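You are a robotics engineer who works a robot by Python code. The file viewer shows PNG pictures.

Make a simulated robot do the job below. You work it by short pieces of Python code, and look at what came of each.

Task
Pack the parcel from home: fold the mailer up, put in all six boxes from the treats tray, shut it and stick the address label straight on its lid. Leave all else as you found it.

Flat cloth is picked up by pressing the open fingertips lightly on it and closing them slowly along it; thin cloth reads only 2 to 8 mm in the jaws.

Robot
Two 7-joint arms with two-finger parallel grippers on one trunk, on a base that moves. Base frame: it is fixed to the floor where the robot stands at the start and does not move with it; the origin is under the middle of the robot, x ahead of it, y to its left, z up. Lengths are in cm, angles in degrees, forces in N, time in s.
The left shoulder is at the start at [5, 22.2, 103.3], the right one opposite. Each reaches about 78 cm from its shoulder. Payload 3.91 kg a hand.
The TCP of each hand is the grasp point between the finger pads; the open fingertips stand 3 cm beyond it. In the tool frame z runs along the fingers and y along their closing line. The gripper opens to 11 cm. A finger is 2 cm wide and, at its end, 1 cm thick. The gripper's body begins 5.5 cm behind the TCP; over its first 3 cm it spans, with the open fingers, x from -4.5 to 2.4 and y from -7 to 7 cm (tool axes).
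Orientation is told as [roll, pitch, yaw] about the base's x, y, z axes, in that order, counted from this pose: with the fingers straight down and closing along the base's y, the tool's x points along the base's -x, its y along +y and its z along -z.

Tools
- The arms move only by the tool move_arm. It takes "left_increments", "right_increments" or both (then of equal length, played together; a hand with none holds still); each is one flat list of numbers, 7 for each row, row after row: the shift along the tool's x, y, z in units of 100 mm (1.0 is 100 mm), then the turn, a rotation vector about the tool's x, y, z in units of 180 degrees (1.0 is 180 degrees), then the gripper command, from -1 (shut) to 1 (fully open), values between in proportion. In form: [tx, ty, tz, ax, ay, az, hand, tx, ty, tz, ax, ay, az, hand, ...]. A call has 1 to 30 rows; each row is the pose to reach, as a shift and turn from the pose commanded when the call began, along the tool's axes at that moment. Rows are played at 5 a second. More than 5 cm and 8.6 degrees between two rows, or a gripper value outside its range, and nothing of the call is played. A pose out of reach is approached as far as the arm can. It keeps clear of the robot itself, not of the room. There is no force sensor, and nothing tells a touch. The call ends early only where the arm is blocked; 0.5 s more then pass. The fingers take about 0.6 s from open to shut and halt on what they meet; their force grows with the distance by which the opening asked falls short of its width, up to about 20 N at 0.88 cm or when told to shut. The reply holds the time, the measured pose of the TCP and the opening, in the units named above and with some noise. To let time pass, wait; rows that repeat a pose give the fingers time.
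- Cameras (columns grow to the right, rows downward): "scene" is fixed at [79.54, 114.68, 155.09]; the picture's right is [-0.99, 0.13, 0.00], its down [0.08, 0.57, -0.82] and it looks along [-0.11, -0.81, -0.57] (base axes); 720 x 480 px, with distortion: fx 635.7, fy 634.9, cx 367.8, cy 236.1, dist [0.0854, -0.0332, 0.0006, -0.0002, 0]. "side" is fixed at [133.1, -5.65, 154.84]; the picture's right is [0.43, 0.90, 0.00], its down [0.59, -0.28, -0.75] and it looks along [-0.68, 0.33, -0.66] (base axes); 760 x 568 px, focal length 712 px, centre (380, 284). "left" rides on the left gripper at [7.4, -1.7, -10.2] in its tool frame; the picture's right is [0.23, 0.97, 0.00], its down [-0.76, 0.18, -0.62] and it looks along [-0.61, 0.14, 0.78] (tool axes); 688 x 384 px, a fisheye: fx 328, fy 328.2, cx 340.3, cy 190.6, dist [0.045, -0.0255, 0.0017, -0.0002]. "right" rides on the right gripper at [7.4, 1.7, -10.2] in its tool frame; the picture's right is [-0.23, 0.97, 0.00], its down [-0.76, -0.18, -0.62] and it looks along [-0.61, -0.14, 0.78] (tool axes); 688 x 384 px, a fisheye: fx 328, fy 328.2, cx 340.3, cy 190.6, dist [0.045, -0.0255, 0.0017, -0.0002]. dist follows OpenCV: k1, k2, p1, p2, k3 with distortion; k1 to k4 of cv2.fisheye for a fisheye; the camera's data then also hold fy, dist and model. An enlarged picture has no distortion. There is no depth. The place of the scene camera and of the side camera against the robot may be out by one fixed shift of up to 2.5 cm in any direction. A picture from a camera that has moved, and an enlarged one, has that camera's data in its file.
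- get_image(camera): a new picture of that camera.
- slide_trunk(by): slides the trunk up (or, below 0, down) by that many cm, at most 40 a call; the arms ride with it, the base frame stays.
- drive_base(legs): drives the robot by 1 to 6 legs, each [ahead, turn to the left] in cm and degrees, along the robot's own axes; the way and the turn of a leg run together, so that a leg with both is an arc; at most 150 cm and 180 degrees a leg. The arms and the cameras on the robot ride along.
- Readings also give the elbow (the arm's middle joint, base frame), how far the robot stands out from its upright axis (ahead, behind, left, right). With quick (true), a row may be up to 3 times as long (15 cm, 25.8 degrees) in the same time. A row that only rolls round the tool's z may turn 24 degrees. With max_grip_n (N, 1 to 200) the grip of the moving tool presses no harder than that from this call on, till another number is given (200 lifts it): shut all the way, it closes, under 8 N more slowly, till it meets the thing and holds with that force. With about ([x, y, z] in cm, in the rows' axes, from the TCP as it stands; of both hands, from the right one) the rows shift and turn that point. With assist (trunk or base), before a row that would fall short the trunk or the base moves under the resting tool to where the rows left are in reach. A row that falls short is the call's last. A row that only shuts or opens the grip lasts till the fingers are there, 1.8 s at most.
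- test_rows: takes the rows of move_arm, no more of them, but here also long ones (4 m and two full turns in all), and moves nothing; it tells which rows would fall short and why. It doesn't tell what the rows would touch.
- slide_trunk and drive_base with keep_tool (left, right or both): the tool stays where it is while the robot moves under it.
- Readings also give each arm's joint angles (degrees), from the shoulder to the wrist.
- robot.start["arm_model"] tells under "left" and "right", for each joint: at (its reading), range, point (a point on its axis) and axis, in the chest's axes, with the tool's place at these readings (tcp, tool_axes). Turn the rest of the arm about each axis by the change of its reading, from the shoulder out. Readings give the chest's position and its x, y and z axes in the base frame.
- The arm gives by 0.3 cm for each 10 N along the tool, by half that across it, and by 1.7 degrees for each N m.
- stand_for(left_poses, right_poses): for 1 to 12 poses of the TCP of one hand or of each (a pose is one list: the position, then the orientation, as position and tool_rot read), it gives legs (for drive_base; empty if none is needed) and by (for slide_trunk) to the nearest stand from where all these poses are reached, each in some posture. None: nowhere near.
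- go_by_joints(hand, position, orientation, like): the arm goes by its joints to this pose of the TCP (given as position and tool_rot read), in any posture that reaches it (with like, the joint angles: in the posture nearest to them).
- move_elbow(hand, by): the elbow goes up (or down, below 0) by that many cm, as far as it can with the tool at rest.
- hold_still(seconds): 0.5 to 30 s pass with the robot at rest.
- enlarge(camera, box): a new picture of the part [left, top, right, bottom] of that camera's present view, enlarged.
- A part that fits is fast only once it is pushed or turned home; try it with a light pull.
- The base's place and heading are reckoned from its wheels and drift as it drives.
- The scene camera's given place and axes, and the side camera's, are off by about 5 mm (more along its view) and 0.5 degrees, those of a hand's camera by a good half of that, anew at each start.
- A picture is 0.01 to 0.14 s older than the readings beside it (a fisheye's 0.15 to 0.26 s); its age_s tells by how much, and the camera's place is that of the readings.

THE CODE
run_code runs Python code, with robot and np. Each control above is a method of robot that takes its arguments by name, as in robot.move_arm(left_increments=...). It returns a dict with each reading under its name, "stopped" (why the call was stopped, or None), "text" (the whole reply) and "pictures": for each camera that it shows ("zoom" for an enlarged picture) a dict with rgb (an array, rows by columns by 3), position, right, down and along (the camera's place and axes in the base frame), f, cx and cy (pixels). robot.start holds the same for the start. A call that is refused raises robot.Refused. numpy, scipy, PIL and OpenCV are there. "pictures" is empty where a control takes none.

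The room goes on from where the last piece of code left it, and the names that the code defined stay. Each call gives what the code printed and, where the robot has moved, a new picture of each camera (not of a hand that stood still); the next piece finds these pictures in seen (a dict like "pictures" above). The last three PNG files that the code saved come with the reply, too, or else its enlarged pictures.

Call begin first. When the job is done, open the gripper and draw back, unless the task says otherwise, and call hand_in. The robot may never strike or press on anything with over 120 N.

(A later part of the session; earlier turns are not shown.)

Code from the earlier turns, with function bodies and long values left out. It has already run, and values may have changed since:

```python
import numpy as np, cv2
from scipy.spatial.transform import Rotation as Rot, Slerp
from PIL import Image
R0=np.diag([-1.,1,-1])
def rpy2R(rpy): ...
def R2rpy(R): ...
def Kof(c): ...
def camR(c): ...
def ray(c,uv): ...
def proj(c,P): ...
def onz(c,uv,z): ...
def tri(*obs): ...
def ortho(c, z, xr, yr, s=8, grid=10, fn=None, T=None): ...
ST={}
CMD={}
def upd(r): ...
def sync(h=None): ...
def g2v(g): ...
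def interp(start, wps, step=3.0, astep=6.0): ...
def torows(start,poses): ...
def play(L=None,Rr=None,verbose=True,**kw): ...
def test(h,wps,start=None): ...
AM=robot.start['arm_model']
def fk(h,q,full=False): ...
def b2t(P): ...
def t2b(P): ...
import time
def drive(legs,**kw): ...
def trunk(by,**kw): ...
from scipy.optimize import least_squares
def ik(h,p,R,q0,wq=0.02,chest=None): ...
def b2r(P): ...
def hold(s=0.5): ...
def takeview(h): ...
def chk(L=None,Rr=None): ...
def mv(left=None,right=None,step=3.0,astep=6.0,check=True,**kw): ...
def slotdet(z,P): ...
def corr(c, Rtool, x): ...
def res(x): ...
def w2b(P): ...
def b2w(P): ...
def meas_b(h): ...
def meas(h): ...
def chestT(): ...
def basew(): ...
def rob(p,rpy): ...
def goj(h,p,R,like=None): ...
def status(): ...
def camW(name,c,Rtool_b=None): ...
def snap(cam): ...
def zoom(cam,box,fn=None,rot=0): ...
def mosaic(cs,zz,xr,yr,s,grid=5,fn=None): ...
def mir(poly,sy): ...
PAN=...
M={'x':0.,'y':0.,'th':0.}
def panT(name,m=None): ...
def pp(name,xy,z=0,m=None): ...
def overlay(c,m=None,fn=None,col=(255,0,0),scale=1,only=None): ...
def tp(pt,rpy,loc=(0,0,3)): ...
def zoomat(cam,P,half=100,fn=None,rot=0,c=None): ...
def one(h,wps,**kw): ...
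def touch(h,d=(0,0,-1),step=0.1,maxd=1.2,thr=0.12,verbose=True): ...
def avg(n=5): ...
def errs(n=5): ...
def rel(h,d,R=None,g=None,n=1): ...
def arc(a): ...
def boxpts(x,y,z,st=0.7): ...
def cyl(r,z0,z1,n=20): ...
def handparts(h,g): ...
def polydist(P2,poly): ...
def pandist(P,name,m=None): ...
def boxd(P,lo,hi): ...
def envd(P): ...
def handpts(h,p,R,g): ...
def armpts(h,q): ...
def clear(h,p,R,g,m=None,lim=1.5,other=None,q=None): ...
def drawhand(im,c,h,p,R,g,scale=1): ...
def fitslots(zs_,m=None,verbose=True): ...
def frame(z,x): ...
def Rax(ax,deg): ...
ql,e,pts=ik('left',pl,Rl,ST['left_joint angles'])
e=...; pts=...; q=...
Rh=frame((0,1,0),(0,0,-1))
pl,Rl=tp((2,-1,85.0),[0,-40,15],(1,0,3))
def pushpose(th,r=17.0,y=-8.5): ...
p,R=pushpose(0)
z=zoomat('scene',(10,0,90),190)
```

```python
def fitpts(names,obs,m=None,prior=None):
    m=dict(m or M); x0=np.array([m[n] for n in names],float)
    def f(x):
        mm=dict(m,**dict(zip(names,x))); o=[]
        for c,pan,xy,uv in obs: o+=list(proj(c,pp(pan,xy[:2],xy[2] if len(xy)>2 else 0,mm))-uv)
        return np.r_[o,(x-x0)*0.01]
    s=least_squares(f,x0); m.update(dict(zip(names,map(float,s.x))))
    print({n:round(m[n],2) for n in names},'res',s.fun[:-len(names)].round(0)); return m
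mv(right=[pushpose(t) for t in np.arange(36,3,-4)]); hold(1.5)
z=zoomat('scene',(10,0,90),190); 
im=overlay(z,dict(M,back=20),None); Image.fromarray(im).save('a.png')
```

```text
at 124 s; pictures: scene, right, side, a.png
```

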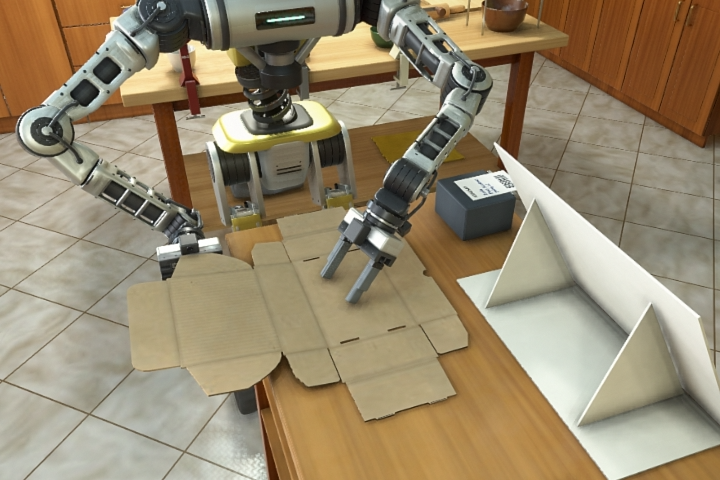

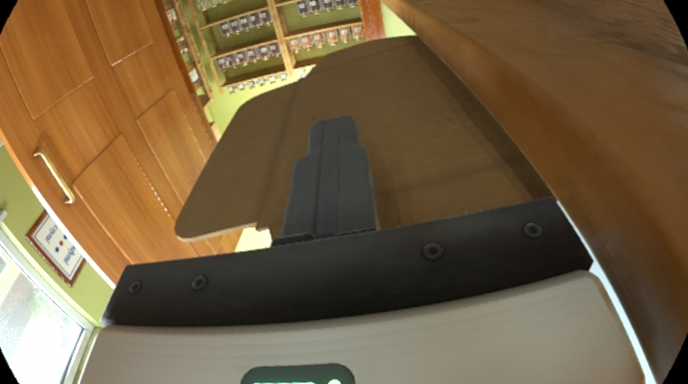

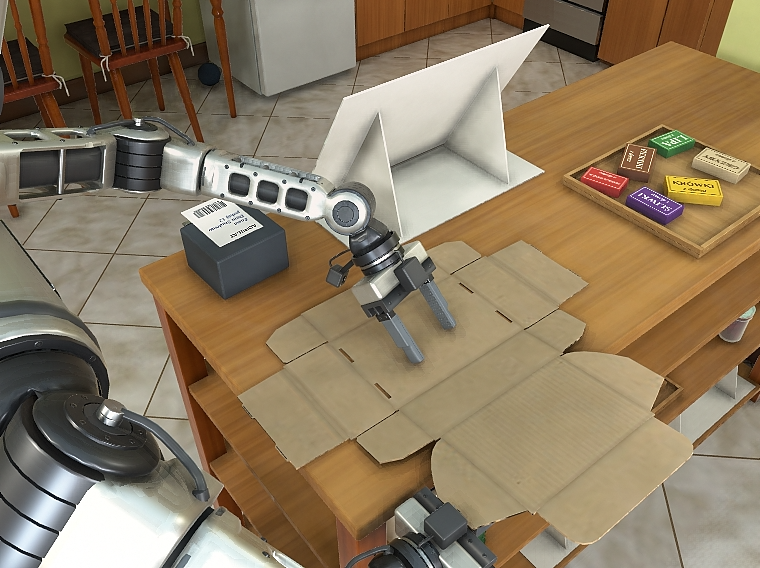

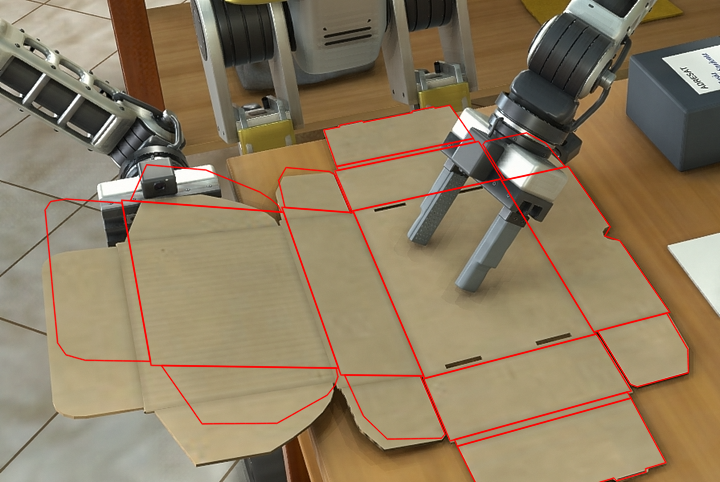

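```python
m=fitpts(['back','lid'],[(z,'wingL',(26.5,16.8),(195,463)),(z,'lid',(29.35,10.7),(145,412)),(z,'beL',(12.8,18.55),(385,447))])
M.update(m)
for th in (60,90,100,108):
    print(th,clear('right',*pushpose(th),0,dict(M,back=th,lid=0),1.0,other=(*meas('left'),7)),clear('left',*meas('left'),7,dict(M,back=th-3,lid=8),1.5,q=ST['left_joint angles']))
mv(right=[pushpose(t) for t in np.arange(8,109,4)]); hold(0.5)
status()
z=zoomat('scene',(5,0,96),170); overlay(z,dict(M,back=105,lid=7),'a.png')
```

```text
{'back': 10.33, 'lid': -3.97} res [ 1.  1.  1. -1. -1.  0.]
60 ['f+-lid 0.4', 'f+-wingR 0.1', 'f--lid 0.9', 'f--wingR 0.9', 'body-wingR 0.2'] ['f+-base 0.0', 'f+-table 0.2', 'f--base 0.0', 'f--table 0.2']
90 ['f+-lid 0.3', 'f+-wingR 0.0', 'body-wingR 0.2'] ['f+-base 0.0', 'f+-table 0.2', 'f--base 0.0', 'f--table 0.2']
100 ['f+-lid 0.3', 'f+-wingR 0.0', 'body-wingR 0.2'] ['f+-base 0.0', 'f+-table 0.2', 'f--base 0.0', 'f--table 0.2']
108 ['f+-lid 0.3', 'f+-wingR 0.0', 'body-wingR 0.2'] ['f+-base 0.0', 'f+-table 0.2', 'f--base 0.0', 'f--table 0.2']
left p [ 0.88 -1.21 87.23] rpy [ -0.  -40.3  15.1] open 7.0 err [0.   0.09 0.22] J [66.8, 17.5, -84.8, 69.3, 92.2, -45.2, -35.4] elb [-31. -24. 107.]
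right p [  4.93 -11.48 100.81] rpy [ -89.8  -36.  -179.9] open 0.0 err [ 0.25  0.04 -0.17] J [61.7, 29.0, -104.3, 126.4, -35.0, -104.6, 42.4] elb [ 33. -25. 105.]
base [ -1.26 -54.89  92.37] chest z 118.45 t 130.1
at 130 s; pictures: scene, right, side, a.png
```

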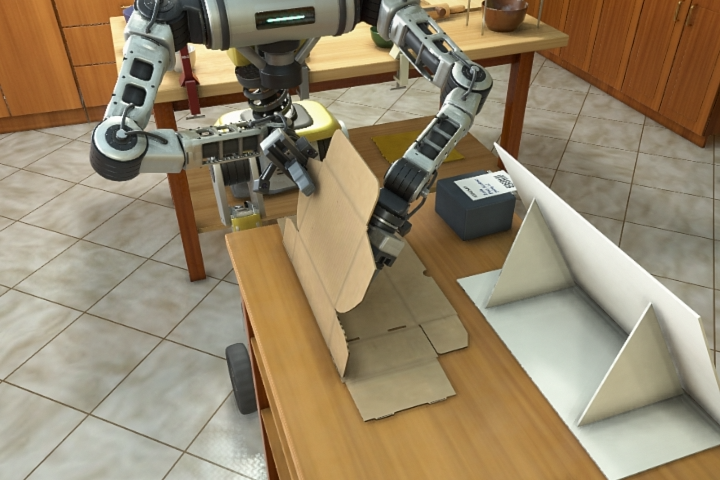

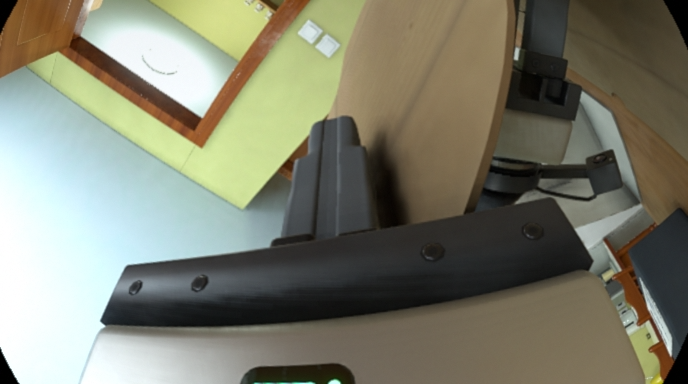

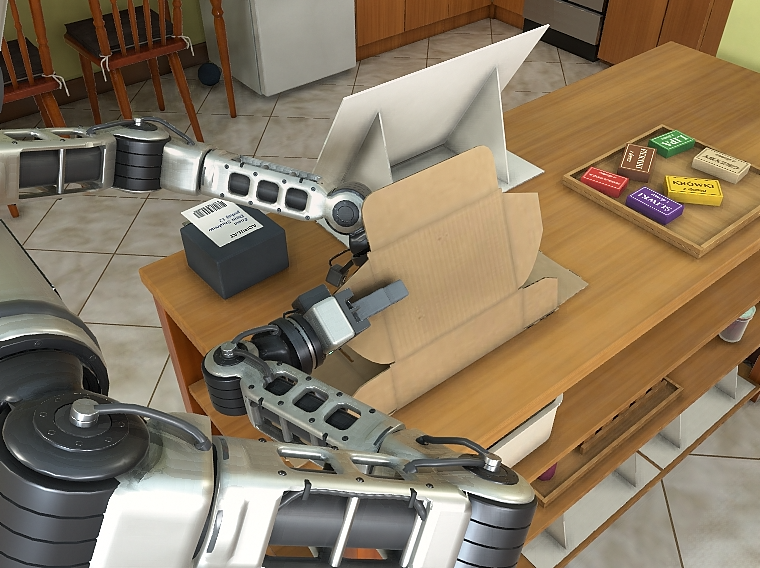

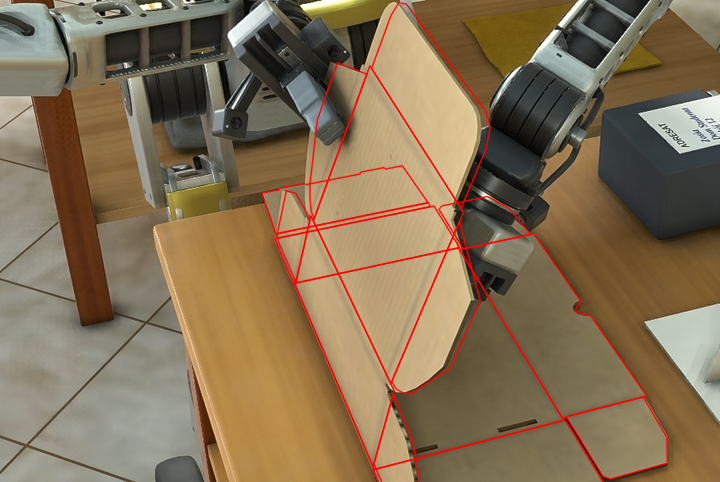

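```python
mv(right=[pushpose(t) for t in np.arange(104,47,-4)]); hold(2)
z=zoomat('scene',(10,0,96),170); overlay(z,dict(M,back=70,lid=0),'a.png')
```

```text
at 135 s; pictures: scene, right, side, a.png
```

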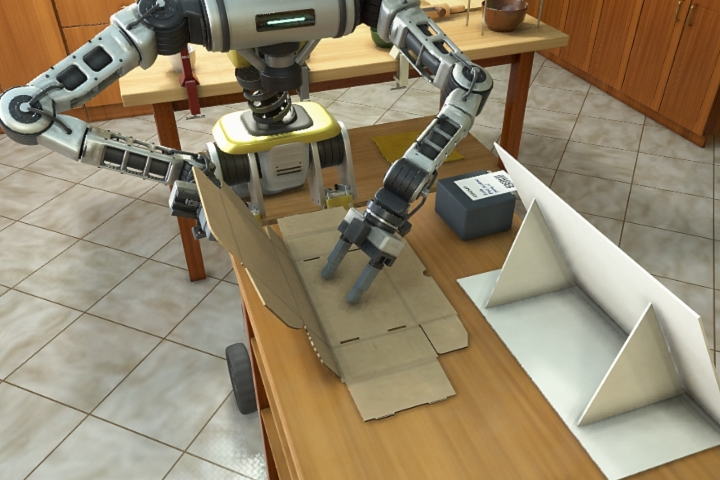

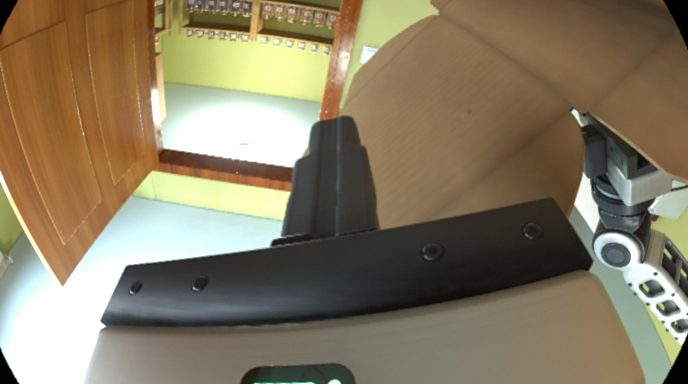

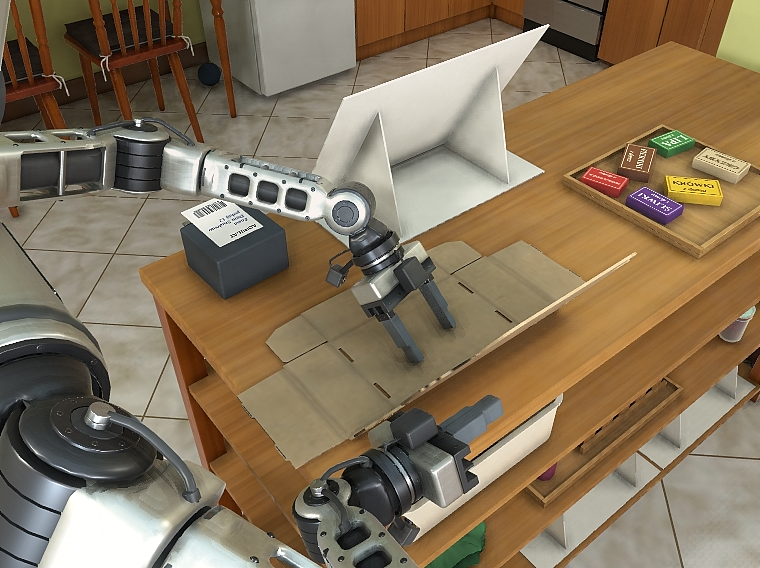

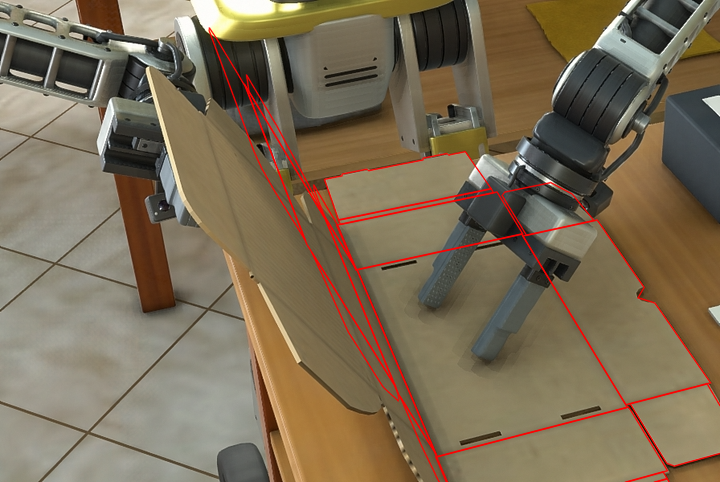

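```python
m=fitpts(['back','lid'],[(z,'wingL',(26.5,16.8),(301,361)),(z,'lid',(29.35,10.7),(251,272)),(z,'lid',(14.7,10.7),(384,403)),(z,'tuck',(35.8,-8.4),(150,68))],m=dict(M,back=60))
M.update(m); overlay(z,fn='a.png')
hold(10)
z2=zoomat('scene',(10,0,96),170); overlay(z2,fn='b.png')
```

```text
{'back': 59.33, 'lid': 0.71} res [-0. -0.  3.  4. -5. -7. -1. -1.]
at 145 s; pictures: scene, side, a.png, b.png
```

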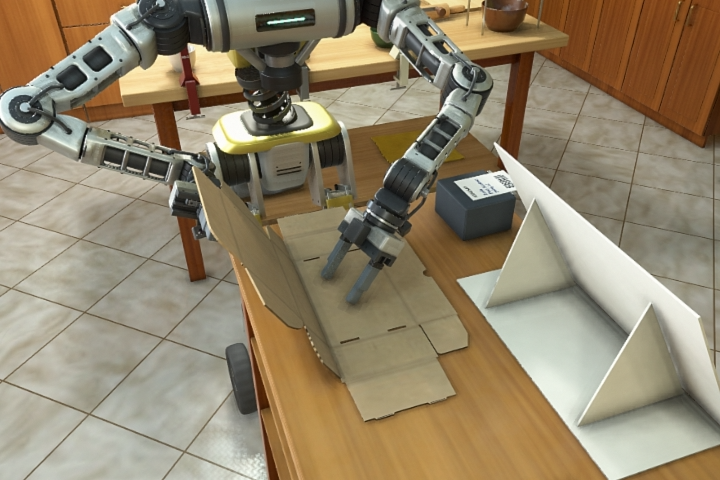

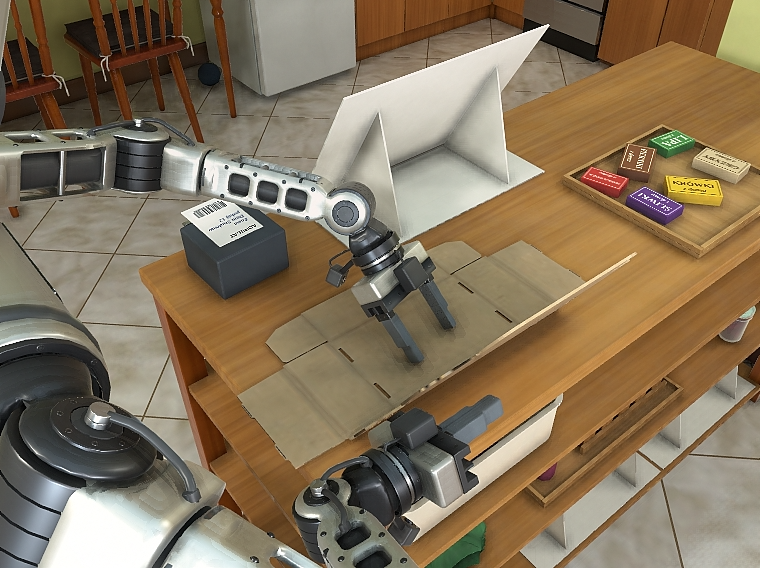

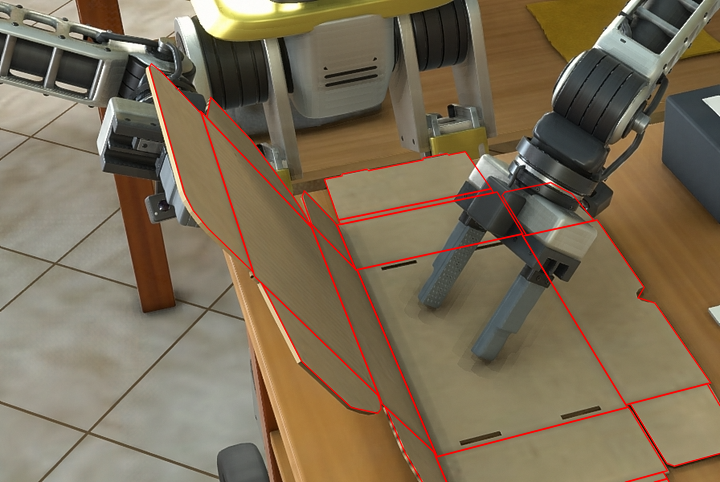

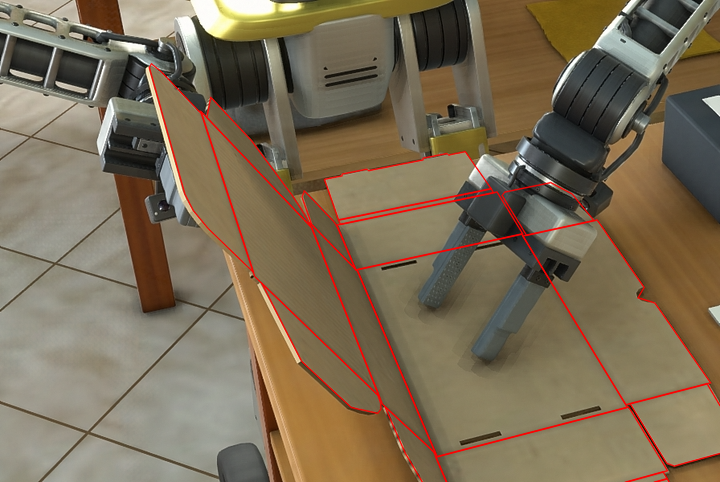

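```python
def contact(pt,R,n,g=0,fingers=('f+','f-')):
    # TCP such that the finger's leading edge along n lies at pt (centred across the finger)
    w=g/2; C=[]
    if 'f+' in fingers: C+=[(x,y,3) for x in(-1,1) for y in(w,w+1)]
    if 'f-' in fingers: C+=[(x,-y,3) for x in(-1,1) for y in(w,w+1)]
    C=np.array(C,float); d=C@R.T@np.array(n,float); wts=np.exp((d-d.max())/0.25); loc=(C*wts[:,None]).sum(0)/wts.sum()
    n=np.array(n,float)
    return np.array(pt,float)-R@loc-n*(d.max()-(R@loc)@n)
def nrm(name,m=None): return panT(name,m)[:3,2]
plh,Rlh=tp((-2,-14.5,84.37),[0,-40,75],(1,0,3))
ql,e,pts=ik('left',plh,Rlh,ST['left_joint angles']); print(ql,e,pts[3])
def push2(th,lid=0,r=11,y=-5):
    m=dict(M,back=th,lid=lid); t=(th-60)/80
    z=np.array([-0.85,0.5,-0.1])*(1-t)+np.array([-0.6,0.3,-0.75])*t
    R=frame(z,(0.3,0,-1))
    return contact(pp('lid',(7.55+r,y),-0.3,m),R,nrm('lid',m)),R
q=np.array(ST['right_joint angles'])
for th in (50,60,80,100,120,135,145):
    p,R=push2(th); q,e,pts=ik('right',p,R,q); m=dict(M,back=th,lid=5)
    print(th,p,q.round(0),round(e,2),pts[3].round(0),clear('right',p,R,0,m,1.5,other=(plh,Rlh,7),q=q),clear('left',plh,Rlh,7,m,1.5,q=ql))
```

```text
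[ 34.24  20.49 -70.74 119.09   5.7  -87.89  59.24] 0.002562727895046484 [-32.66 -33.93  94.66]
50 [18.31 -6.   91.59] [  89.   53. -147.   95. -106.  -57.  172.] 2.06 [ 44. -29. 116.] ['f+-lid 0.3', 'f--lid 0.6'] ['f+-base 1.1', 'f+-feR 1.1', 'f+-outR 0.1', 'f+-table 0.3', 'f--outR 0.1', 'f--table 0.3']
60 [16.88 -5.95 93.02] [  95.   55. -147.  101. -105.  -47.  172.] 1.91 [ 44. -30. 118.] ['f+-lid 0.3', 'f--lid 0.7'] ['f+-base 1.1', 'f+-feR 1.1', 'f+-outR 0.1', 'f+-table 0.3', 'f--outR 0.1', 'f--table 0.3']
80 [13.44 -5.86 95.08] [ 104.   53. -147.  108.  -99.  -30.  172.] 1.37 [ 44. -29. 121.] ['f+-lid 0.3', 'f--lid 0.8'] ['f+-base 1.1', 'f+-feR 1.1', 'f+-outR 0.1', 'f+-table 0.3', 'f--outR 0.1', 'f--table 0.3']
100 [ 9.56 -5.76 95.94] [ 112.   46. -147.  111.  -90.  -16.  172.] 0.66 [ 41. -27. 124.] ['f+-lid 0.3', 'f--lid 0.8'] ['f+-base 1.1', 'f+-feR 1.1', 'f+-outR 0.1', 'f+-table 0.3', 'f--outR 0.1', 'f--table 0.3']
120 [ 5.55 -5.6  95.62] [ 109.   40. -137.  108.  -84.    2.  171.] 0.0 [ 38. -25. 124.] ['f+-lid 0.4', 'f--lid 0.8'] ['f+-base 1.1', 'f+-feR 1.1', 'f+-outR 0.1', 'f+-table 0.3', 'f--outR 0.1', 'f--table 0.3', 'body-wingR 1.4']
135 [ 2.6  -5.44 94.58] [ 114.   27. -142.  105.  -75.    3.  172.] 0.0 [ 33. -23. 127.] ['f+-lid 0.3', 'f--lid 0.6'] ['f+-base 1.1', 'f+-feR 1.1', 'f+-outR 0.1', 'f+-table 0.3', 'f--beR 0.9', 'f--outR 0.1', 'f--table 0.3', 'body-wingR 0.0']
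145 [ 0.88 -5.33 93.58] [ 113.   23. -141.  101.  -73.    8.  172.] 0.0 [ 30. -22. 127.] ['f+-lid 0.3', 'f--lid 0.5'] ['f+-base 1.1', 'f+-feR 1.1', 'f+-wingR 1.1', 'f+-outR 0.1', 'f+-table 0.3', 'f--beR 0.0', 'f--outR 0.1', 'f--table 0.3', 'body-wingR 0.0']
at 145 s; pictures: none, as the robot has not moved
```

```python
import warnings; warnings.filterwarnings('ignore')
RG=np.array(AM['left']['range'],float)
def ikall(h,p,R,chest=None,n=72):
    c,C=chest if chest is not None else chestT(); s=1 if h=='left' else -1
    pc=C.T@(np.array(p,float)-c); Rc=C.T@R; S=np.array([5,22.22*s,0]); v=pc-19*Rc[:,2]-S; d=np.linalg.norm(v)
    a=np.array([2,0,-29.76]); b=np.array([-2,0,-28.8]); la,lb=np.linalg.norm(a),np.linalg.norm(b)
    cs=(d*d-la*la-lb*lb)/(2*la*lb)
    if abs(cs)>1: return np.zeros((0,7)),np.zeros((0,3)),np.zeros(0)
    q4=np.arccos(cs)+np.arctan2(2,29.76)+np.arctan2(2,28.8)
    R4=Rot.from_euler('y',-q4); wl=a+R4.apply(b)
    Ra=Rot.align_vectors([v],[wl])[0]; ps=np.linspace(0,2*np.pi,n,endpoint=False)
    Rs=Rot.from_rotvec(ps[:,None]*v/d)*Ra
    e=Rs.as_euler('YXZ',degrees=True); w=((Rs*R4).inv()*Rot.from_matrix(Rc@R0.T)).as_euler('ZYZ',degrees=True)
    el=(Rs.apply(a)+S)@C.T+c; Q=[];E=[]
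    for f1 in(0,1):
        ee=e.copy()
        if f1: ee=np.c_[e[:,0]+180,180-e[:,1],e[:,2]+180]
        for f2 in(0,1):
            ww=w.copy()
            if f2: ww=np.c_[w[:,0]+180,-w[:,1],w[:,2]+180]
            q=np.c_[-ee[:,0],s*ee[:,1],s*ee[:,2],np.full(n,np.degrees(q4)),ww[:,0],-ww[:,1],ww[:,2]]
            Q.append((q+180)%360-180); E.append(el)
    Q=np.vstack(Q);E=np.vstack(E); mg=np.minimum(Q-RG[:,0],RG[:,1]-Q).min(1)
    return Q,E,mg
def bestik(h,p,R,q0=None,chest=None,minz=97,wq=0.15):
    Q,E,mg=ikall(h,p,R,chest)
    if len(Q)==0: return None,None,-99
    c,C=chest if chest is not None else chestT(); s=1 if h=='left' else -1
    El=(E-c)@C
    sc_=np.minimum(mg,30)-3*np.maximum(0,minz-E[:,2])-2*np.maximum(0,24-s*El[:,1])-0.3*np.maximum(0,El[:,2]-5)
    if q0 is not None: sc_=sc_-wq*np.linalg.norm(Q-np.array(q0),axis=1)
    i=np.argmax(sc_); return Q[i],E[i],mg[i]
for h in('left','right'):
    q,e,mg=bestik(h,*meas(h),q0=ST[h+'_joint angles'],wq=5); print(q,ST[h+'_joint angles'],e,mg)
for xh in [(0.3,0,-1),(0,0,1),(0,-1,0),(0,1,0)]:
    print('cam dir',xh)
    for th in (55,100,145):
        t=(th-60)/80; z=np.array([-0.85,0.5,-0.1])*(1-t)+np.array([-0.6,0.3,-0.75])*t; R=frame(z,xh); m=dict(M,back=th,lid=0)
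        p=contact(pp('lid',(7.55+11,-5),-0.3,m),R,nrm('lid',m))
        q,e,mg=bestik('right',p,R); print('  ',th,q.round(0),e.round(0),round(mg),clear('right',p,R,0,m,0.8,q=q))
for pt,rp in [((-2,-17,84.37),[0,-45,75]),((-2,-16,84.37),[0,-55,80]),((-2,-18,84.37),[0,-35,85])]:
    plh,Rlh=tp(pt,rp,(1,0,3)); q,e,mg=bestik('left',plh,Rlh,q0=ST['left_joint angles']); print(pt,q.round(0),e.round(0),mg,[clear('left',plh,Rlh,7,dict(M,back=th,lid=5),1.5,q=q) for th in(135,145)])
```

```text
[ 67.19  18.12 -84.65  70.45  91.94 -45.47 -34.54] [67.2, 17.8, -84.8, 69.8, 92.2, -45.5, -34.9] [-31.75 -23.79 106.86] 41.12432063104393
[  18.57   62.14  -67.57  128.8  -123.64   68.63  100.04] [52.8, 63.1, -106.0, 128.4, -51.6, -81.3, 90.0] [ 46.23 -41.99 103.4 ] 15.204570936737127
cam dir (0.3, 0, -1)
   55 [  71.   63. -114.   94.  -44.   41.  -15.] [ 46. -34. 112.] 33 ['f+-lid 0.0', 'f--lid 0.3']
   100 [  86.   59. -111.  109. -129.   -7.   61.] [ 45. -31. 116.] 35 ['f+-lid 0.0', 'f--lid 0.4']
   145 [  96.   34. -117.  101.  -85.  -27.    1.] [ 35. -23. 120.] 30 ['f+-lid 0.0', 'f--lid 0.3']
cam dir (0, 0, 1)
   55 [ 46.  65. -82.  93. -22.  35. 141.] [ 47. -37. 108.] 31 ['f+-lid 0.4', 'f--lid 0.0']
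   100 [  86.   59. -111.  109. -129.   -7. -128.] [ 45. -31. 116.] 35 ['f+-lid 0.5', 'f--lid 0.0']
   145 [  96.   34. -117.  101.   94.   27.   -8.] [ 35. -23. 120.] 30 ['f+-lid 0.3', 'f--lid 0.0']
cam dir (0, -1, 0)
   55 [  71.   63. -114.   93.  -44.   41. -112.] [ 46. -34. 112.] 33 ['f+-lid 0.0', 'f--lid 0.6']
   100 [  87.   59. -111.  109. -129.   -8.  -24.] [ 45. -31. 116.] 35 ['f+-lid 0.0', 'f--lid 0.3']
   145 [  96.   34. -117.  101.  -86.  -27.  -76.] [ 35. -22. 120.] 30 ['f+-lid 0.0', 'f--lid 0.0']
cam dir (0, 1, 0)
   55 [  71.   63. -114.   93.  -44.   41.   68.] [ 46. -34. 112.] 33 ['f+-lid 0.6', 'f--lid 0.0']
   100 [  71.   60.  -92.  109. -105.  -15.  137.] [ 45. -32. 112.] 35 ['f+-lid 0.3', 'f--lid 0.0']
   145 [  96.   34. -117.  101.  -86.  -27.  104.] [ 35. -22. 120.] 30 ['f+-lid 0.0', 'f--lid 0.0']
(-2, -17, 84.37) [ 41.  24. -85. 124.   1. -88.  73.] [-34. -32.  97.] 19.9644238258619 [['f+-feR 1.1', 'f+-outR 0.1', 'f+-table 0.3', 'f--outR 0.1', 'f--spR 0.5', 'f--inR 1.0', 'f--table 0.3'], ['f+-feR 1.1', 'f+-outR 0.1', 'f+-table 0.3', 'f--beR 1.1', 'f--outR 0.1', 'f--spR 0.5', 'f--inR 1.0', 'f--table 0.3']]
(-2, -16, 84.37) [ 45.  23. -96. 122. -12. -90.  86.] [-34. -31.  98.] 22.483146418317062 [['f+-feR 1.0', 'f+-outR 0.1', 'f+-table 0.3', 'f--beR 1.4', 'f--outR 0.1', 'f--spR 1.2', 'f--table 0.3'], ['f+-feR 1.0', 'f+-outR 0.1', 'f+-table 0.3', 'f--beR 0.8', 'f--outR 0.1', 'f--spR 1.2', 'f--table 0.3']]
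(-2, -18, 84.37) [  68.   17. -104.  121.   28.  -92.  102.] [-31. -24. 107.] 23.307175912647963 [['f+-feR 1.0', 'f+-outR 0.1', 'f+-spR 1.0', 'f+-table 0.3', 'f--beR 1.2', 'f--outR 0.1', 'f--spR 0.4', 'f--inR 1.0', 'f--table 0.3', 'body-wingR 1.5'], ['f+-feR 1.0', 'f+-outR 0.1', 'f+-spR 1.0', 'f+-table 0.3', 'f--beR 0.8', 'f--outR 0.1', 'f--spR 0.4', 'f--inR 1.0', 'f--table 0.3']]
at 145 s; pictures: none, as the robot has not moved
```

```python
def nearik(h,p,R,q0,chest=None):
    Q,E,mg=ikall(h,p,R,chest,n=180)
    if len(Q)==0: return None,None,-99
    sc_=np.linalg.norm(Q-np.array(q0),axis=1)+3*np.maximum(0,8-mg)
    i=np.argmin(sc_); return Q[i],E[i],mg[i]
def push2(th,lid=0,r=12,y=-7):
    m=dict(M,back=th,lid=lid); t=(th-55)/85
    z=np.array([-0.55,0.8,-0.15])*(1-t)+np.array([-0.4,0.3,-0.85])*t
    R=frame(z,np.array([0.4,0,-1])*(1-t)+np.array([0.6,-0.8,-0.3])*t)
    return contact(pp('lid',(7.55+r,y),-0.3,m),R,nrm('lid',m)),R
plh,Rlh=tp((-2.5,-17,84.37),[0,-50,70],(1,0,3))
q=np.array(ST['right_joint angles'])
for th in (50,60,80,100,120,135,145):
    p,R=push2(th); q,e,mg=nearik('right',p,R,q); m=dict(M,back=th,lid=0)
    print(th,p,q.round(0),round(mg),e.round(0),clear('right',p,R,0,m,1.2,other=(plh,Rlh,7),q=q),[x for x in clear('left',plh,Rlh,7,dict(m,lid=6),1.5) if 'table' not in x and 'out' not in x and 'sp' not in x])
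```

```text
50 [18.5  -9.05 92.8 ] [  36.   72.  -79.  117. -101.   29.   58.] 27 [ 48. -41. 109.] ['f+-lid 0.0', 'f+-wingR 1.1', 'f--lid 0.4', 'body-wingR 0.0'] ['f+-feR 0.7', 'f--inR 0.7']
60 [16.95 -8.96 94.37] [  42.   73.  -80.  122. -123.   23.   76.] 22 [ 49. -40. 110.] ['f+-lid 0.0', 'f--lid 0.5', 'body-wingR 0.0'] ['f+-feR 0.7', 'f--inR 0.7']
80 [13.16 -8.78 96.55] [  99.   63. -133.  127. -156.   29.   84.] 8 [ 46. -33. 119.] ['f+-lid 0.0', 'f--lid 0.7', 'body-wingR 0.1'] ['f+-feR 0.7', 'f--inR 0.7']
100 [ 8.93 -8.53 97.35] [ 123.   38. -152.  126. -171.   28.   64.] -7 [ 38. -27. 129.] ['f+-lid 0.0', 'f--lid 0.7'] ['f+-feR 0.7', 'f--inR 0.7']
120 [ 4.6  -8.03 96.89] [ 130.   15. -156.  118. -174.   15.   38.] -10 [ 27. -25. 135.] ['f+-lid 0.0', 'f--lid 0.6'] ['f+-feR 0.7', 'f--inR 0.7']
135 [ 1.57 -7.52 95.58] [ 130.    4. -157.  110. -162.    3.   10.] -10 [ 22. -25. 136.] ['f+-lid 0.0', 'f--lid 0.4'] ['f+-feR 0.7', 'f--inR 0.7']
145 [-0.13 -7.25 94.28] [ 127.    1. -155.  104. -163.   -5.    6.] -8 [ 20. -24. 134.] ['f+-lid 0.0', 'f--lid 0.3'] ['f+-feR 0.7', 'f--inR 0.7']
at 145 s; pictures: none, as the robot has not moved
```

```python
_ikall=ikall
def ikall(h,p,R,chest=None,n=72):
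    Q,E,mg=_ikall(h,p,R,chest,n)
    if h=='right' and len(Q): Q[:,4]*=-1; Q[:,6]*=-1
    return Q,E,mg
q,e,mg=nearik('right',*meas('right'),ST['right_joint angles']); print(q,ST['right_joint angles'])
def push2(th,lid=0,r=12,y=-5):
    m=dict(M,back=th,lid=lid); t=(th-55)/85
    z=np.array([-0.62,0.78,-0.05])*(1-t)+np.array([-0.4,0.3,-0.85])*t
    R=frame(z,np.array([0.4,0,-1])*(1-t)+np.array([0.6,-0.8,-0.3])*t)
    return contact(pp('lid',(7.55+r,y),-0.3,m),R,nrm('lid',m)),R
for th in (50,60,80,100,120,135,145):
    p,R=push2(th); q,e,mg=nearik('right',p,R,q); m=dict(M,back=th,lid=0)
    print(th,p,q.round(0),round(mg),e.round(0),clear('right',p,R,0,m,1.2,other=(plh,Rlh,7),q=q))
```

```text
[  53.6    62.91 -107.17  128.8   -51.58  -81.96   89.94] [52.8, 63.1, -106.0, 128.4, -51.6, -81.3, 90.0]
50 [18.59 -6.83 92.46] [  72.   65. -121.  107.  -90.  -45.  142.] 26 [ 47. -35. 112.] ['f+-lid 0.0', 'f--lid 0.4', 'body-wingR 0.9']
60 [17.04 -6.78 94.04] [  75.   67. -120.  113.  -82.  -35.  136.] 27 [ 47. -35. 114.] ['f+-lid 0.0', 'f--lid 0.5', 'body-wingR 0.8']
80 [13.27 -6.67 96.28] [  98.   61. -135.  120.  -46.  -26.  118.] 12 [ 46. -32. 119.] ['f+-lid 0.0', 'f--lid 0.6', 'body-wingR 0.9']
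100 [ 9.02 -6.48 97.21] [ 111.   48. -139.  121.   -1.  -22.   97.] 8 [ 42. -28. 124.] ['f+-lid 0.0', 'f--lid 0.7']
120 [ 4.62 -5.99 96.87] [ 117.   32. -139.  114.   47.  -18.   75.] 8 [ 35. -24. 128.] ['f+-lid 0.0', 'f--lid 0.6']
135 [ 1.58 -5.51 95.58] [ 114.   25. -133.  105.   82.  -24.   49.] 14 [ 31. -22. 128.] ['f+-lid 0.0', 'f--lid 0.4']
145 [-0.13 -5.25 94.28] [ 110.   21. -130.   99.   95.  -30.   41.] 17 [ 29. -21. 126.] ['f+-lid 0.0', 'f--lid 0.3']
at 145 s; pictures: none, as the robot has not moved
```

```python
plh,Rlh=tp((-2.5,-16.3,84.37),[0,-50,70],(1,0,3))
mv(left=[rel('left',[0,0,1],n=2),rel('left',[-1,-2,5]),(plh+[0,0,4],Rlh),(plh+[0,0,0.4],Rlh),(plh+[0,0,-0.3],Rlh,None,3)])
p,R=push2(46); mv(right=[rel('right',[1.5,-1,-1]),(p,R)])
status()
z=zoomat('scene',(5,0,92),150); M.update(fitslots([z])); overlay(z,fn='a.png')
mv(right=[push2(t) for t in np.arange(50,139,4)]); hold(1)
status()
z=zoomat('scene',(0,0,92),150); overlay(z,dict(M,back=135,lid=5),fn='b.png')
mv(right=[push2(t) for t in np.arange(134,65,-4)]); hold(1)
z=zoomat('scene',(5,0,98),170); overlay(z,dict(M,back=88,lid=0),fn='c.png')
```

```text
left p [ -3.05 -17.86  86.91] rpy [ -0.1 -50.2  69.9] open 7.01 err [ 0.02 -0.01  0.15] J [42.8, 29.1, -89.3, 124.1, -4.6, -78.0, 74.3] elb [-37. -33.  99.]
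right p [19.36 -6.77 91.69] rpy [ -94.   -71.5 -138.3] open 0.0 err [ 0.23  0.08 -0.07] J [61.2, 65.3, -111.2, 103.1, -96.4, -44.9, 144.9] elb [ 47. -36. 111.]
base [ -1.26 -54.89  92.37] chest z 118.39 t 151.5
4 slots [ 0.41 -0.02] -0.13 res 0.02
left p [ -3.04 -17.86  86.91] rpy [ -0.1 -50.2  69.9] open 7.01 err [ 0.03 -0.01  0.15] J [42.7, 29.1, -89.3, 124.0, -4.6, -77.9, 74.3] elb [-37. -33.  99.]
right p [ 1.23 -5.53 95.01] rpy [  8.6 -30.4 125.4] open 0.0 err [ 0.21 -0.1  -0.22] J [120.6, 13.8, -145.8, 102.8, 95.1, -12.5, 47.4] elb [ 26. -23. 132.]
base [ -1.26 -54.89  92.37] chest z 118.42 t 157.6
at 163 s; pictures: scene, right, left, side, a.png, b.png, c.png
```

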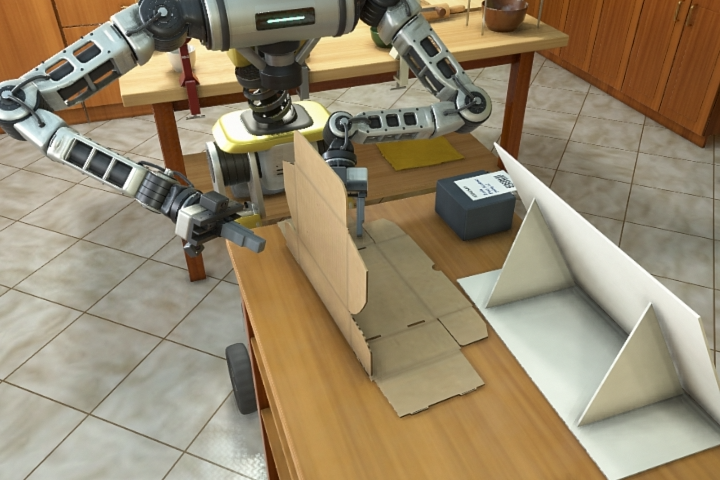

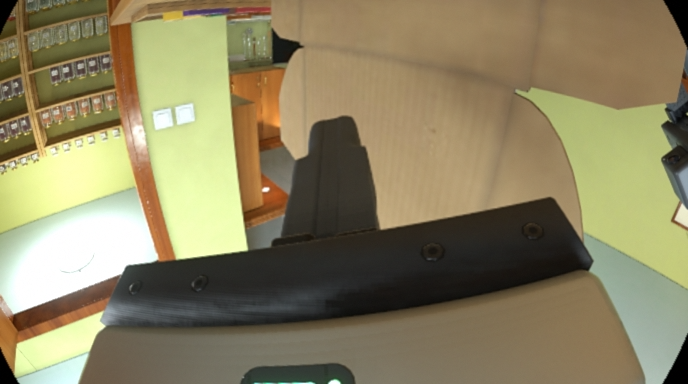

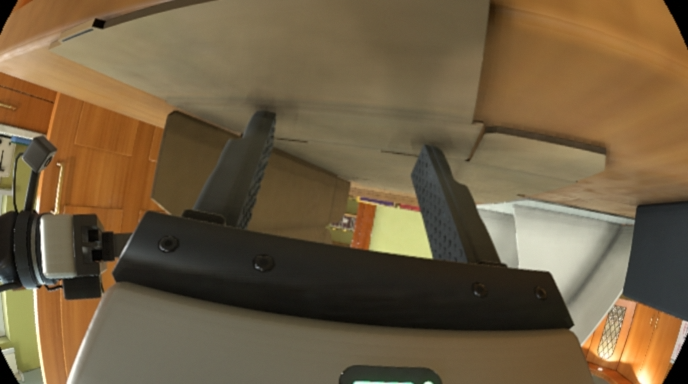

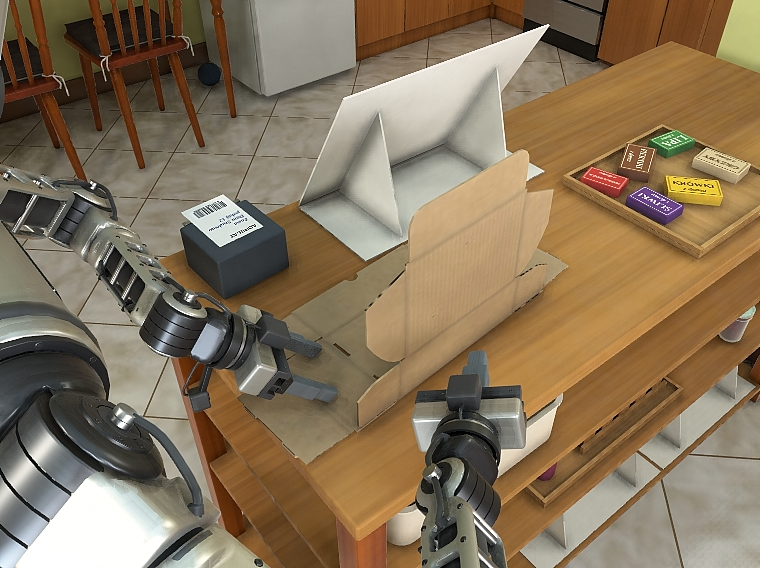

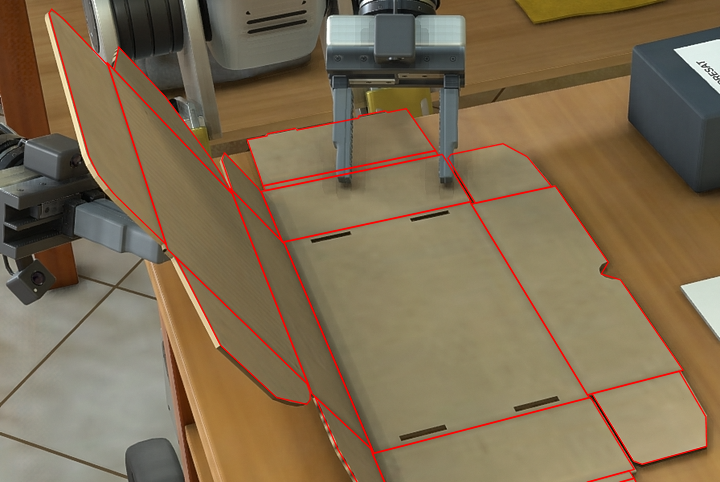

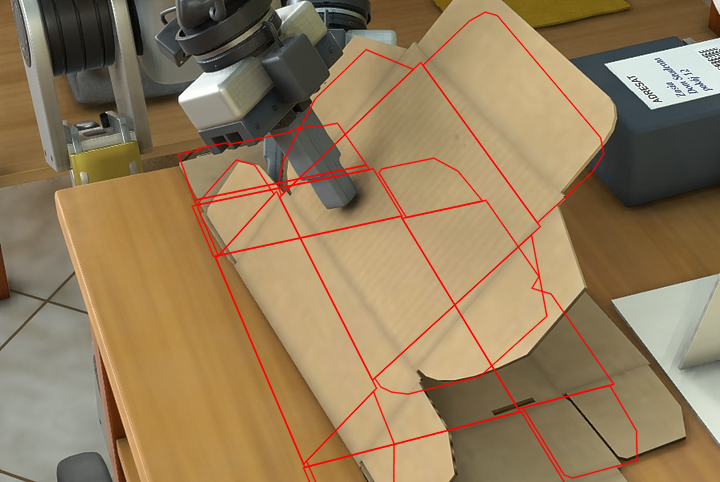

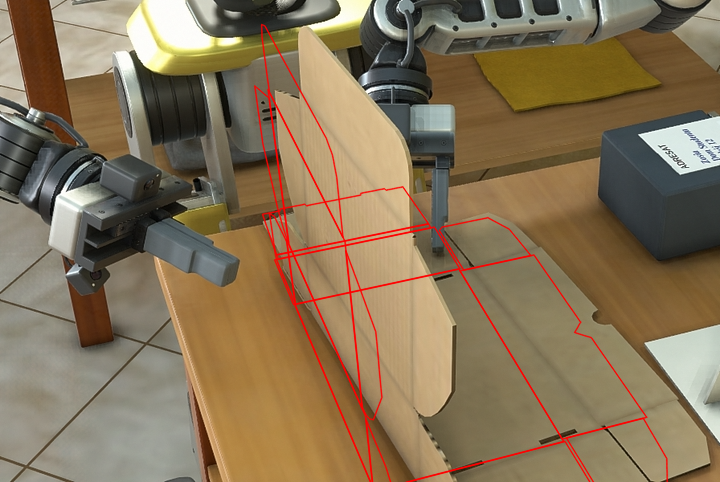

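```python
m=fitpts(['x','y','th','back','lid'],[(z,'base',(-4,11.15),(558,437)),(z,'base',(4,11.15),(465,467)),(z,'front',(-13.65,0),(592,317)),(z,'wingL',(26.5,16.8),(456,324)),(z,'wingR',(26.5,-16.8,-0.3),(274,91)),(z,'feR',(-12.9,-18.55),(497,213))],m=dict(M,back=88,lid=0,th=6,x=-1.5))
M.update(m)
z1=zoomat('scene',(0,5,95),190); overlay(z1,fn='a.png')
z2=zoomat('side',(0,0,95),230); overlay(z2,fn='b.png')
print(pp('feL',(-14.4,11.5)),pp('feL',(-14.1,16.1)),pp('feL',(-12.9,18.55)))
```

```text
{'x': -2.08, 'y': 0.35, 'th': 5.12, 'back': 98.11, 'lid': -12.22} res [ 1. -2. -0. -0.  4.  3. -1.  1.  2. -1. -5. -1.]
[-17.45  10.52  84.3 ] [-17.56  15.13  84.3 ] [-16.58  17.68  84.3 ]
at 163 s; pictures: a.png, b.png
```

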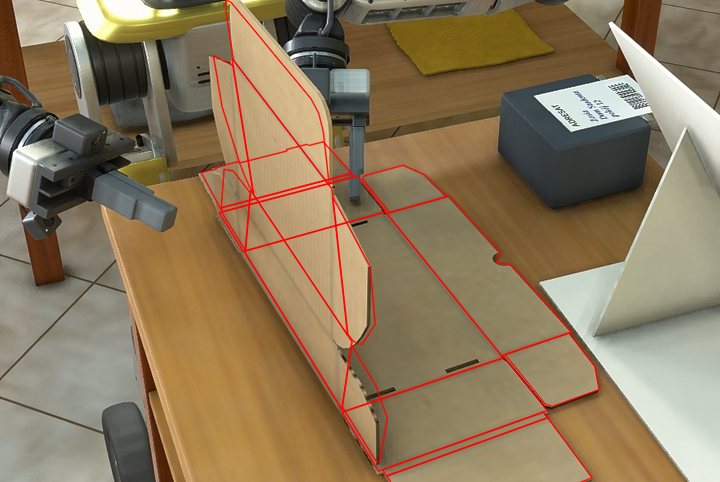

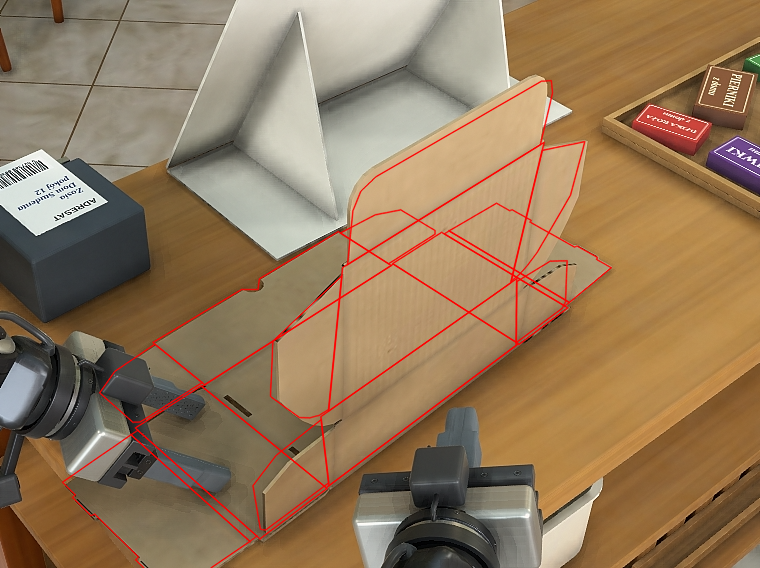

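```python
TH=0.3
def hingesegs():
    H=[]
    for n,(par,hg,poly) in PAN.items():
        if par: H.append((n,par,np.array(hg[0],float),np.array(hg[1],float)))
    return H
EDG=[]
for n,(par,hg,poly) in PAN.items():
    P=np.array(poly,float); area=0.5*np.sum(P[:,0]*np.roll(P[:,1],-1)-np.roll(P[:,0],-1)*P[:,1])
    for i in range(len(P)):
        a,b=P[i],P[(i+1)%len(P)]; L=np.linalg.norm(b-a)
        if L<1.0: continue
        t=(b-a)/L; nn=np.array([t[1],-t[0]])*np.sign(area)
        if any((n in(c,p_)) and abs((a-h0)@[ax[1],-ax[0]])<0.05 and abs((b-h0)@[ax[1],-ax[0]])<0.05 for c,p_,h0,ax in hingesegs()): continue
        k=max(1,int(L/0.8))
        for s in (np.arange(k)+0.5)/k: EDG.append((n,a+(b-a)*s,t,nn,0))
for sx in(-4,4):
    for sy in(-11.15,11.15):
        for s in(-1,0,1): EDG.append(('base',np.array([sx+s,sy-np.sign(sy)*0.225]),np.array([1.,0]),np.array([0,np.sign(sy)]),1))
        for s in(-1,1): EDG.append(('base',np.array([sx+s*1.55,sy]),np.array([0,1.]),np.array([-s,0.]),1))
def robotmask(c):
    H,W=c['rgb'].shape[:2]; out=[]
    for h in('left','right'):
        pts=handpts(h,*meas(h),ST[h+'_opening'])
        if c.get('name')==h: pts={k:v for k,v in pts.items() if k in('f+','f-','body')}
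        P=np.vstack(list(pts.values())); out.append((P,0.75))
        if c.get('name')!=h: out.append((armpts(h,ST[h+'_joint angles']),6.5))
    return out
def visible(c,X,pan,m,rob_):
    o=np.array(c['position']); D=X-o; L=np.linalg.norm(D,axis=1); d=D/L[:,None]; vis=np.ones(len(X),bool)
    for n in PAN:
        T=panT(n,m); oo=(o-T[:3,3])@T[:3,:3]; dd=d@T[:3,:3]
        with np.errstate(all='ignore'): t=(-0.15-oo[2])/dd[:,2]
        Q=oo[:2]+dd[:,:2]*np.nan_to_num(t)[:,None]
        vis&=~((t>0)&(t<L-0.5)&(polydist(Q,PAN[n][2])<0.15)&(pan!=n))
    for P,r in rob_:
        V=P-o; t=d@V.T; d2=(V**2).sum(1)[None]-t**2
        vis&=~((d2<r*r)&(t<L[:,None])&(t>0)).any(1)
    return vis
def efit(cams,names,m=None,rads=(0.9,0.5,0.3,0.2),panels=None,fn=None,verbose=True):
    from scipy.ndimage import map_coordinates
    m=dict(m or M); E=[e for e in EDG if panels is None or e[0] in panels]
    pan=np.array([e[0] for e in E]); XY=np.array([e[1] for e in E]); TT=np.array([e[2] for e in E]); NN=np.array([e[3] for e in E]); SLT=np.array([e[4] for e in E])
    def world(m,Z):
        X=np.zeros((len(E),3)); Tn=X.copy(); N=X.copy(); U=X.copy()
        for n in set(pan):
            T=panT(n,m); i=pan==n; X[i]=np.c_[XY[i],Z[i]]@T[:3,:3].T+T[:3,3]; Tn[i]=TT[i]@T[:3,:2].T; N[i]=NN[i]@T[:3,:2].T; U[i]=T[:3,2]
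        return X,Tn,N,U
    ims=[cv2.GaussianBlur(np.log(c['rgb'].astype(np.float32)+25),(0,0),1.0) for c in cams]; RM=[robotmask(c) for c in cams]
    for rad in rads:
        data=[]
        for c,im,rm in zip(cams,ims,RM):
            X,Tn,N,U=world(m,np.zeros(len(E))); V=c['position']-X
            up=(V*U).sum(1)>0; side=(V*N).sum(1)>0
            Z=np.where(up^side,0,-TH); Z[SLT==1]=0
            X,Tn,N,U=world(m,Z); uv=proj(c,X); t2=proj(c,X+Tn*0.1)-uv; t2/=np.linalg.norm(t2,axis=1)[:,None]+1e-9; n2=np.c_[t2[:,1],-t2[:,0]]
            H,W=im.shape[:2]; ok=(uv[:,0]>4)&(uv[:,0]<W-5)&(uv[:,1]>4)&(uv[:,1]<H-5)&((X-c['position'])@c['along']>1)
            ok&=visible(c,X,pan,m,rm)
            scl=np.linalg.norm(proj(c,X+np.cross(V/np.linalg.norm(V,axis=1)[:,None],c['down'])*0.1)-uv,axis=1)*10
            idx=[];tg=[];wt=[]
            for i in np.where(ok)[0]:
                Rr_=max(3,rad*scl[i]); s=np.arange(-np.ceil(Rr_)-1,np.ceil(Rr_)+1.1,0.5)
                pr=np.mean([[map_coordinates(im[...,k],[uv[i,1]+s*n2[i,1]+o*t2[i,1],uv[i,0]+s*n2[i,0]+o*t2[i,0]],order=1,mode='nearest') for k in range(3)] for o in(-2,0,2)],0)
                G=np.gradient(pr,axis=1)*2; g=np.sqrt((G.mean(0))**2+6*((G-G.mean(0))**2).mean(0))
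                j=np.argmax(np.minimum(g,0.06+0.15*g)*np.exp(-0.5*(s/(Rr_*0.9))**2))
                if g[j]>0.018: idx.append(i); tg.append(uv[i]+s[j]*n2[i]); wt.append(min(1,g[j]/0.05)/max(scl[i]*0.07,1.0))
            if idx: data.append((c,Z,np.array(idx),np.array(tg),n2[idx],np.array(wt)))
        x0=np.array([m[n] for n in names],float)
        def f(x):
            mm=dict(m,**dict(zip(names,x))); o=[]
            for c,Z,idx,tg,n2,wt in data: o.append(((proj(c,world(mm,Z)[0][idx])-tg)*n2).sum(1)*wt)
            return np.concatenate(o+[(x-x0)*0.1])
        s=least_squares(f,x0,loss='cauchy',f_scale=max(1,rad*4)); m.update(dict(zip(names,map(float,s.x))))
    if verbose: print({n:round(m[n],2) for n in names},'n',len(s.fun),'med',np.median(np.abs(s.fun)).round(2))
    if fn:
        for (c,Z,idx,tg,n2,wt),f_ in zip(data,fn):
            im=vover(c,m)
            for u,v in tg: cv2.circle(im,(int(round(u)),int(round(v))),1,(0,0,255),-1)
            Image.fromarray(im).save(f_)
    return m
def vover(c,m=None,fn=None):
    m=m or M; im=np.ascontiguousarray(c['rgb']).copy(); X=[];pan=[]
    for name,(par,hg,poly) in PAN.items():
        P=np.array([pp(name,q,0,m) for q in poly])
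        for i in range(len(P)):
            a,b=P[i],P[(i+1)%len(P)]; k=max(2,int(np.linalg.norm(b-a)/0.35)); X.append(np.linspace(a,b,k)); pan+=[name]*k
    X=np.vstack(X); ok=visible(c,X,np.array(pan),m,[])&((X-c['position'])@c['along']>1)
    for u,v in proj(c,X[ok]).reshape(-1,2):
        if abs(u)<3000 and abs(v)<3000: cv2.circle(im,(int(round(u*4)),int(round(v*4))),3,(255,0,0),-1,cv2.LINE_AA,2)
    if fn: Image.fromarray(im).save(fn)
    return im
t0=time.time()
m=efit([z1,z2],['x','y','th','back','lid'],dict(M,back=93,lid=-4),fn=['a.png','b.png']); print(time.time()-t0)
```

```text
{'x': -1.9, 'y': 0.41, 'th': 5.57, 'back': 90.14, 'lid': 1.12} n 457 med 0.43
1.8331077098846436
at 163 s; pictures: a.png, b.png
```

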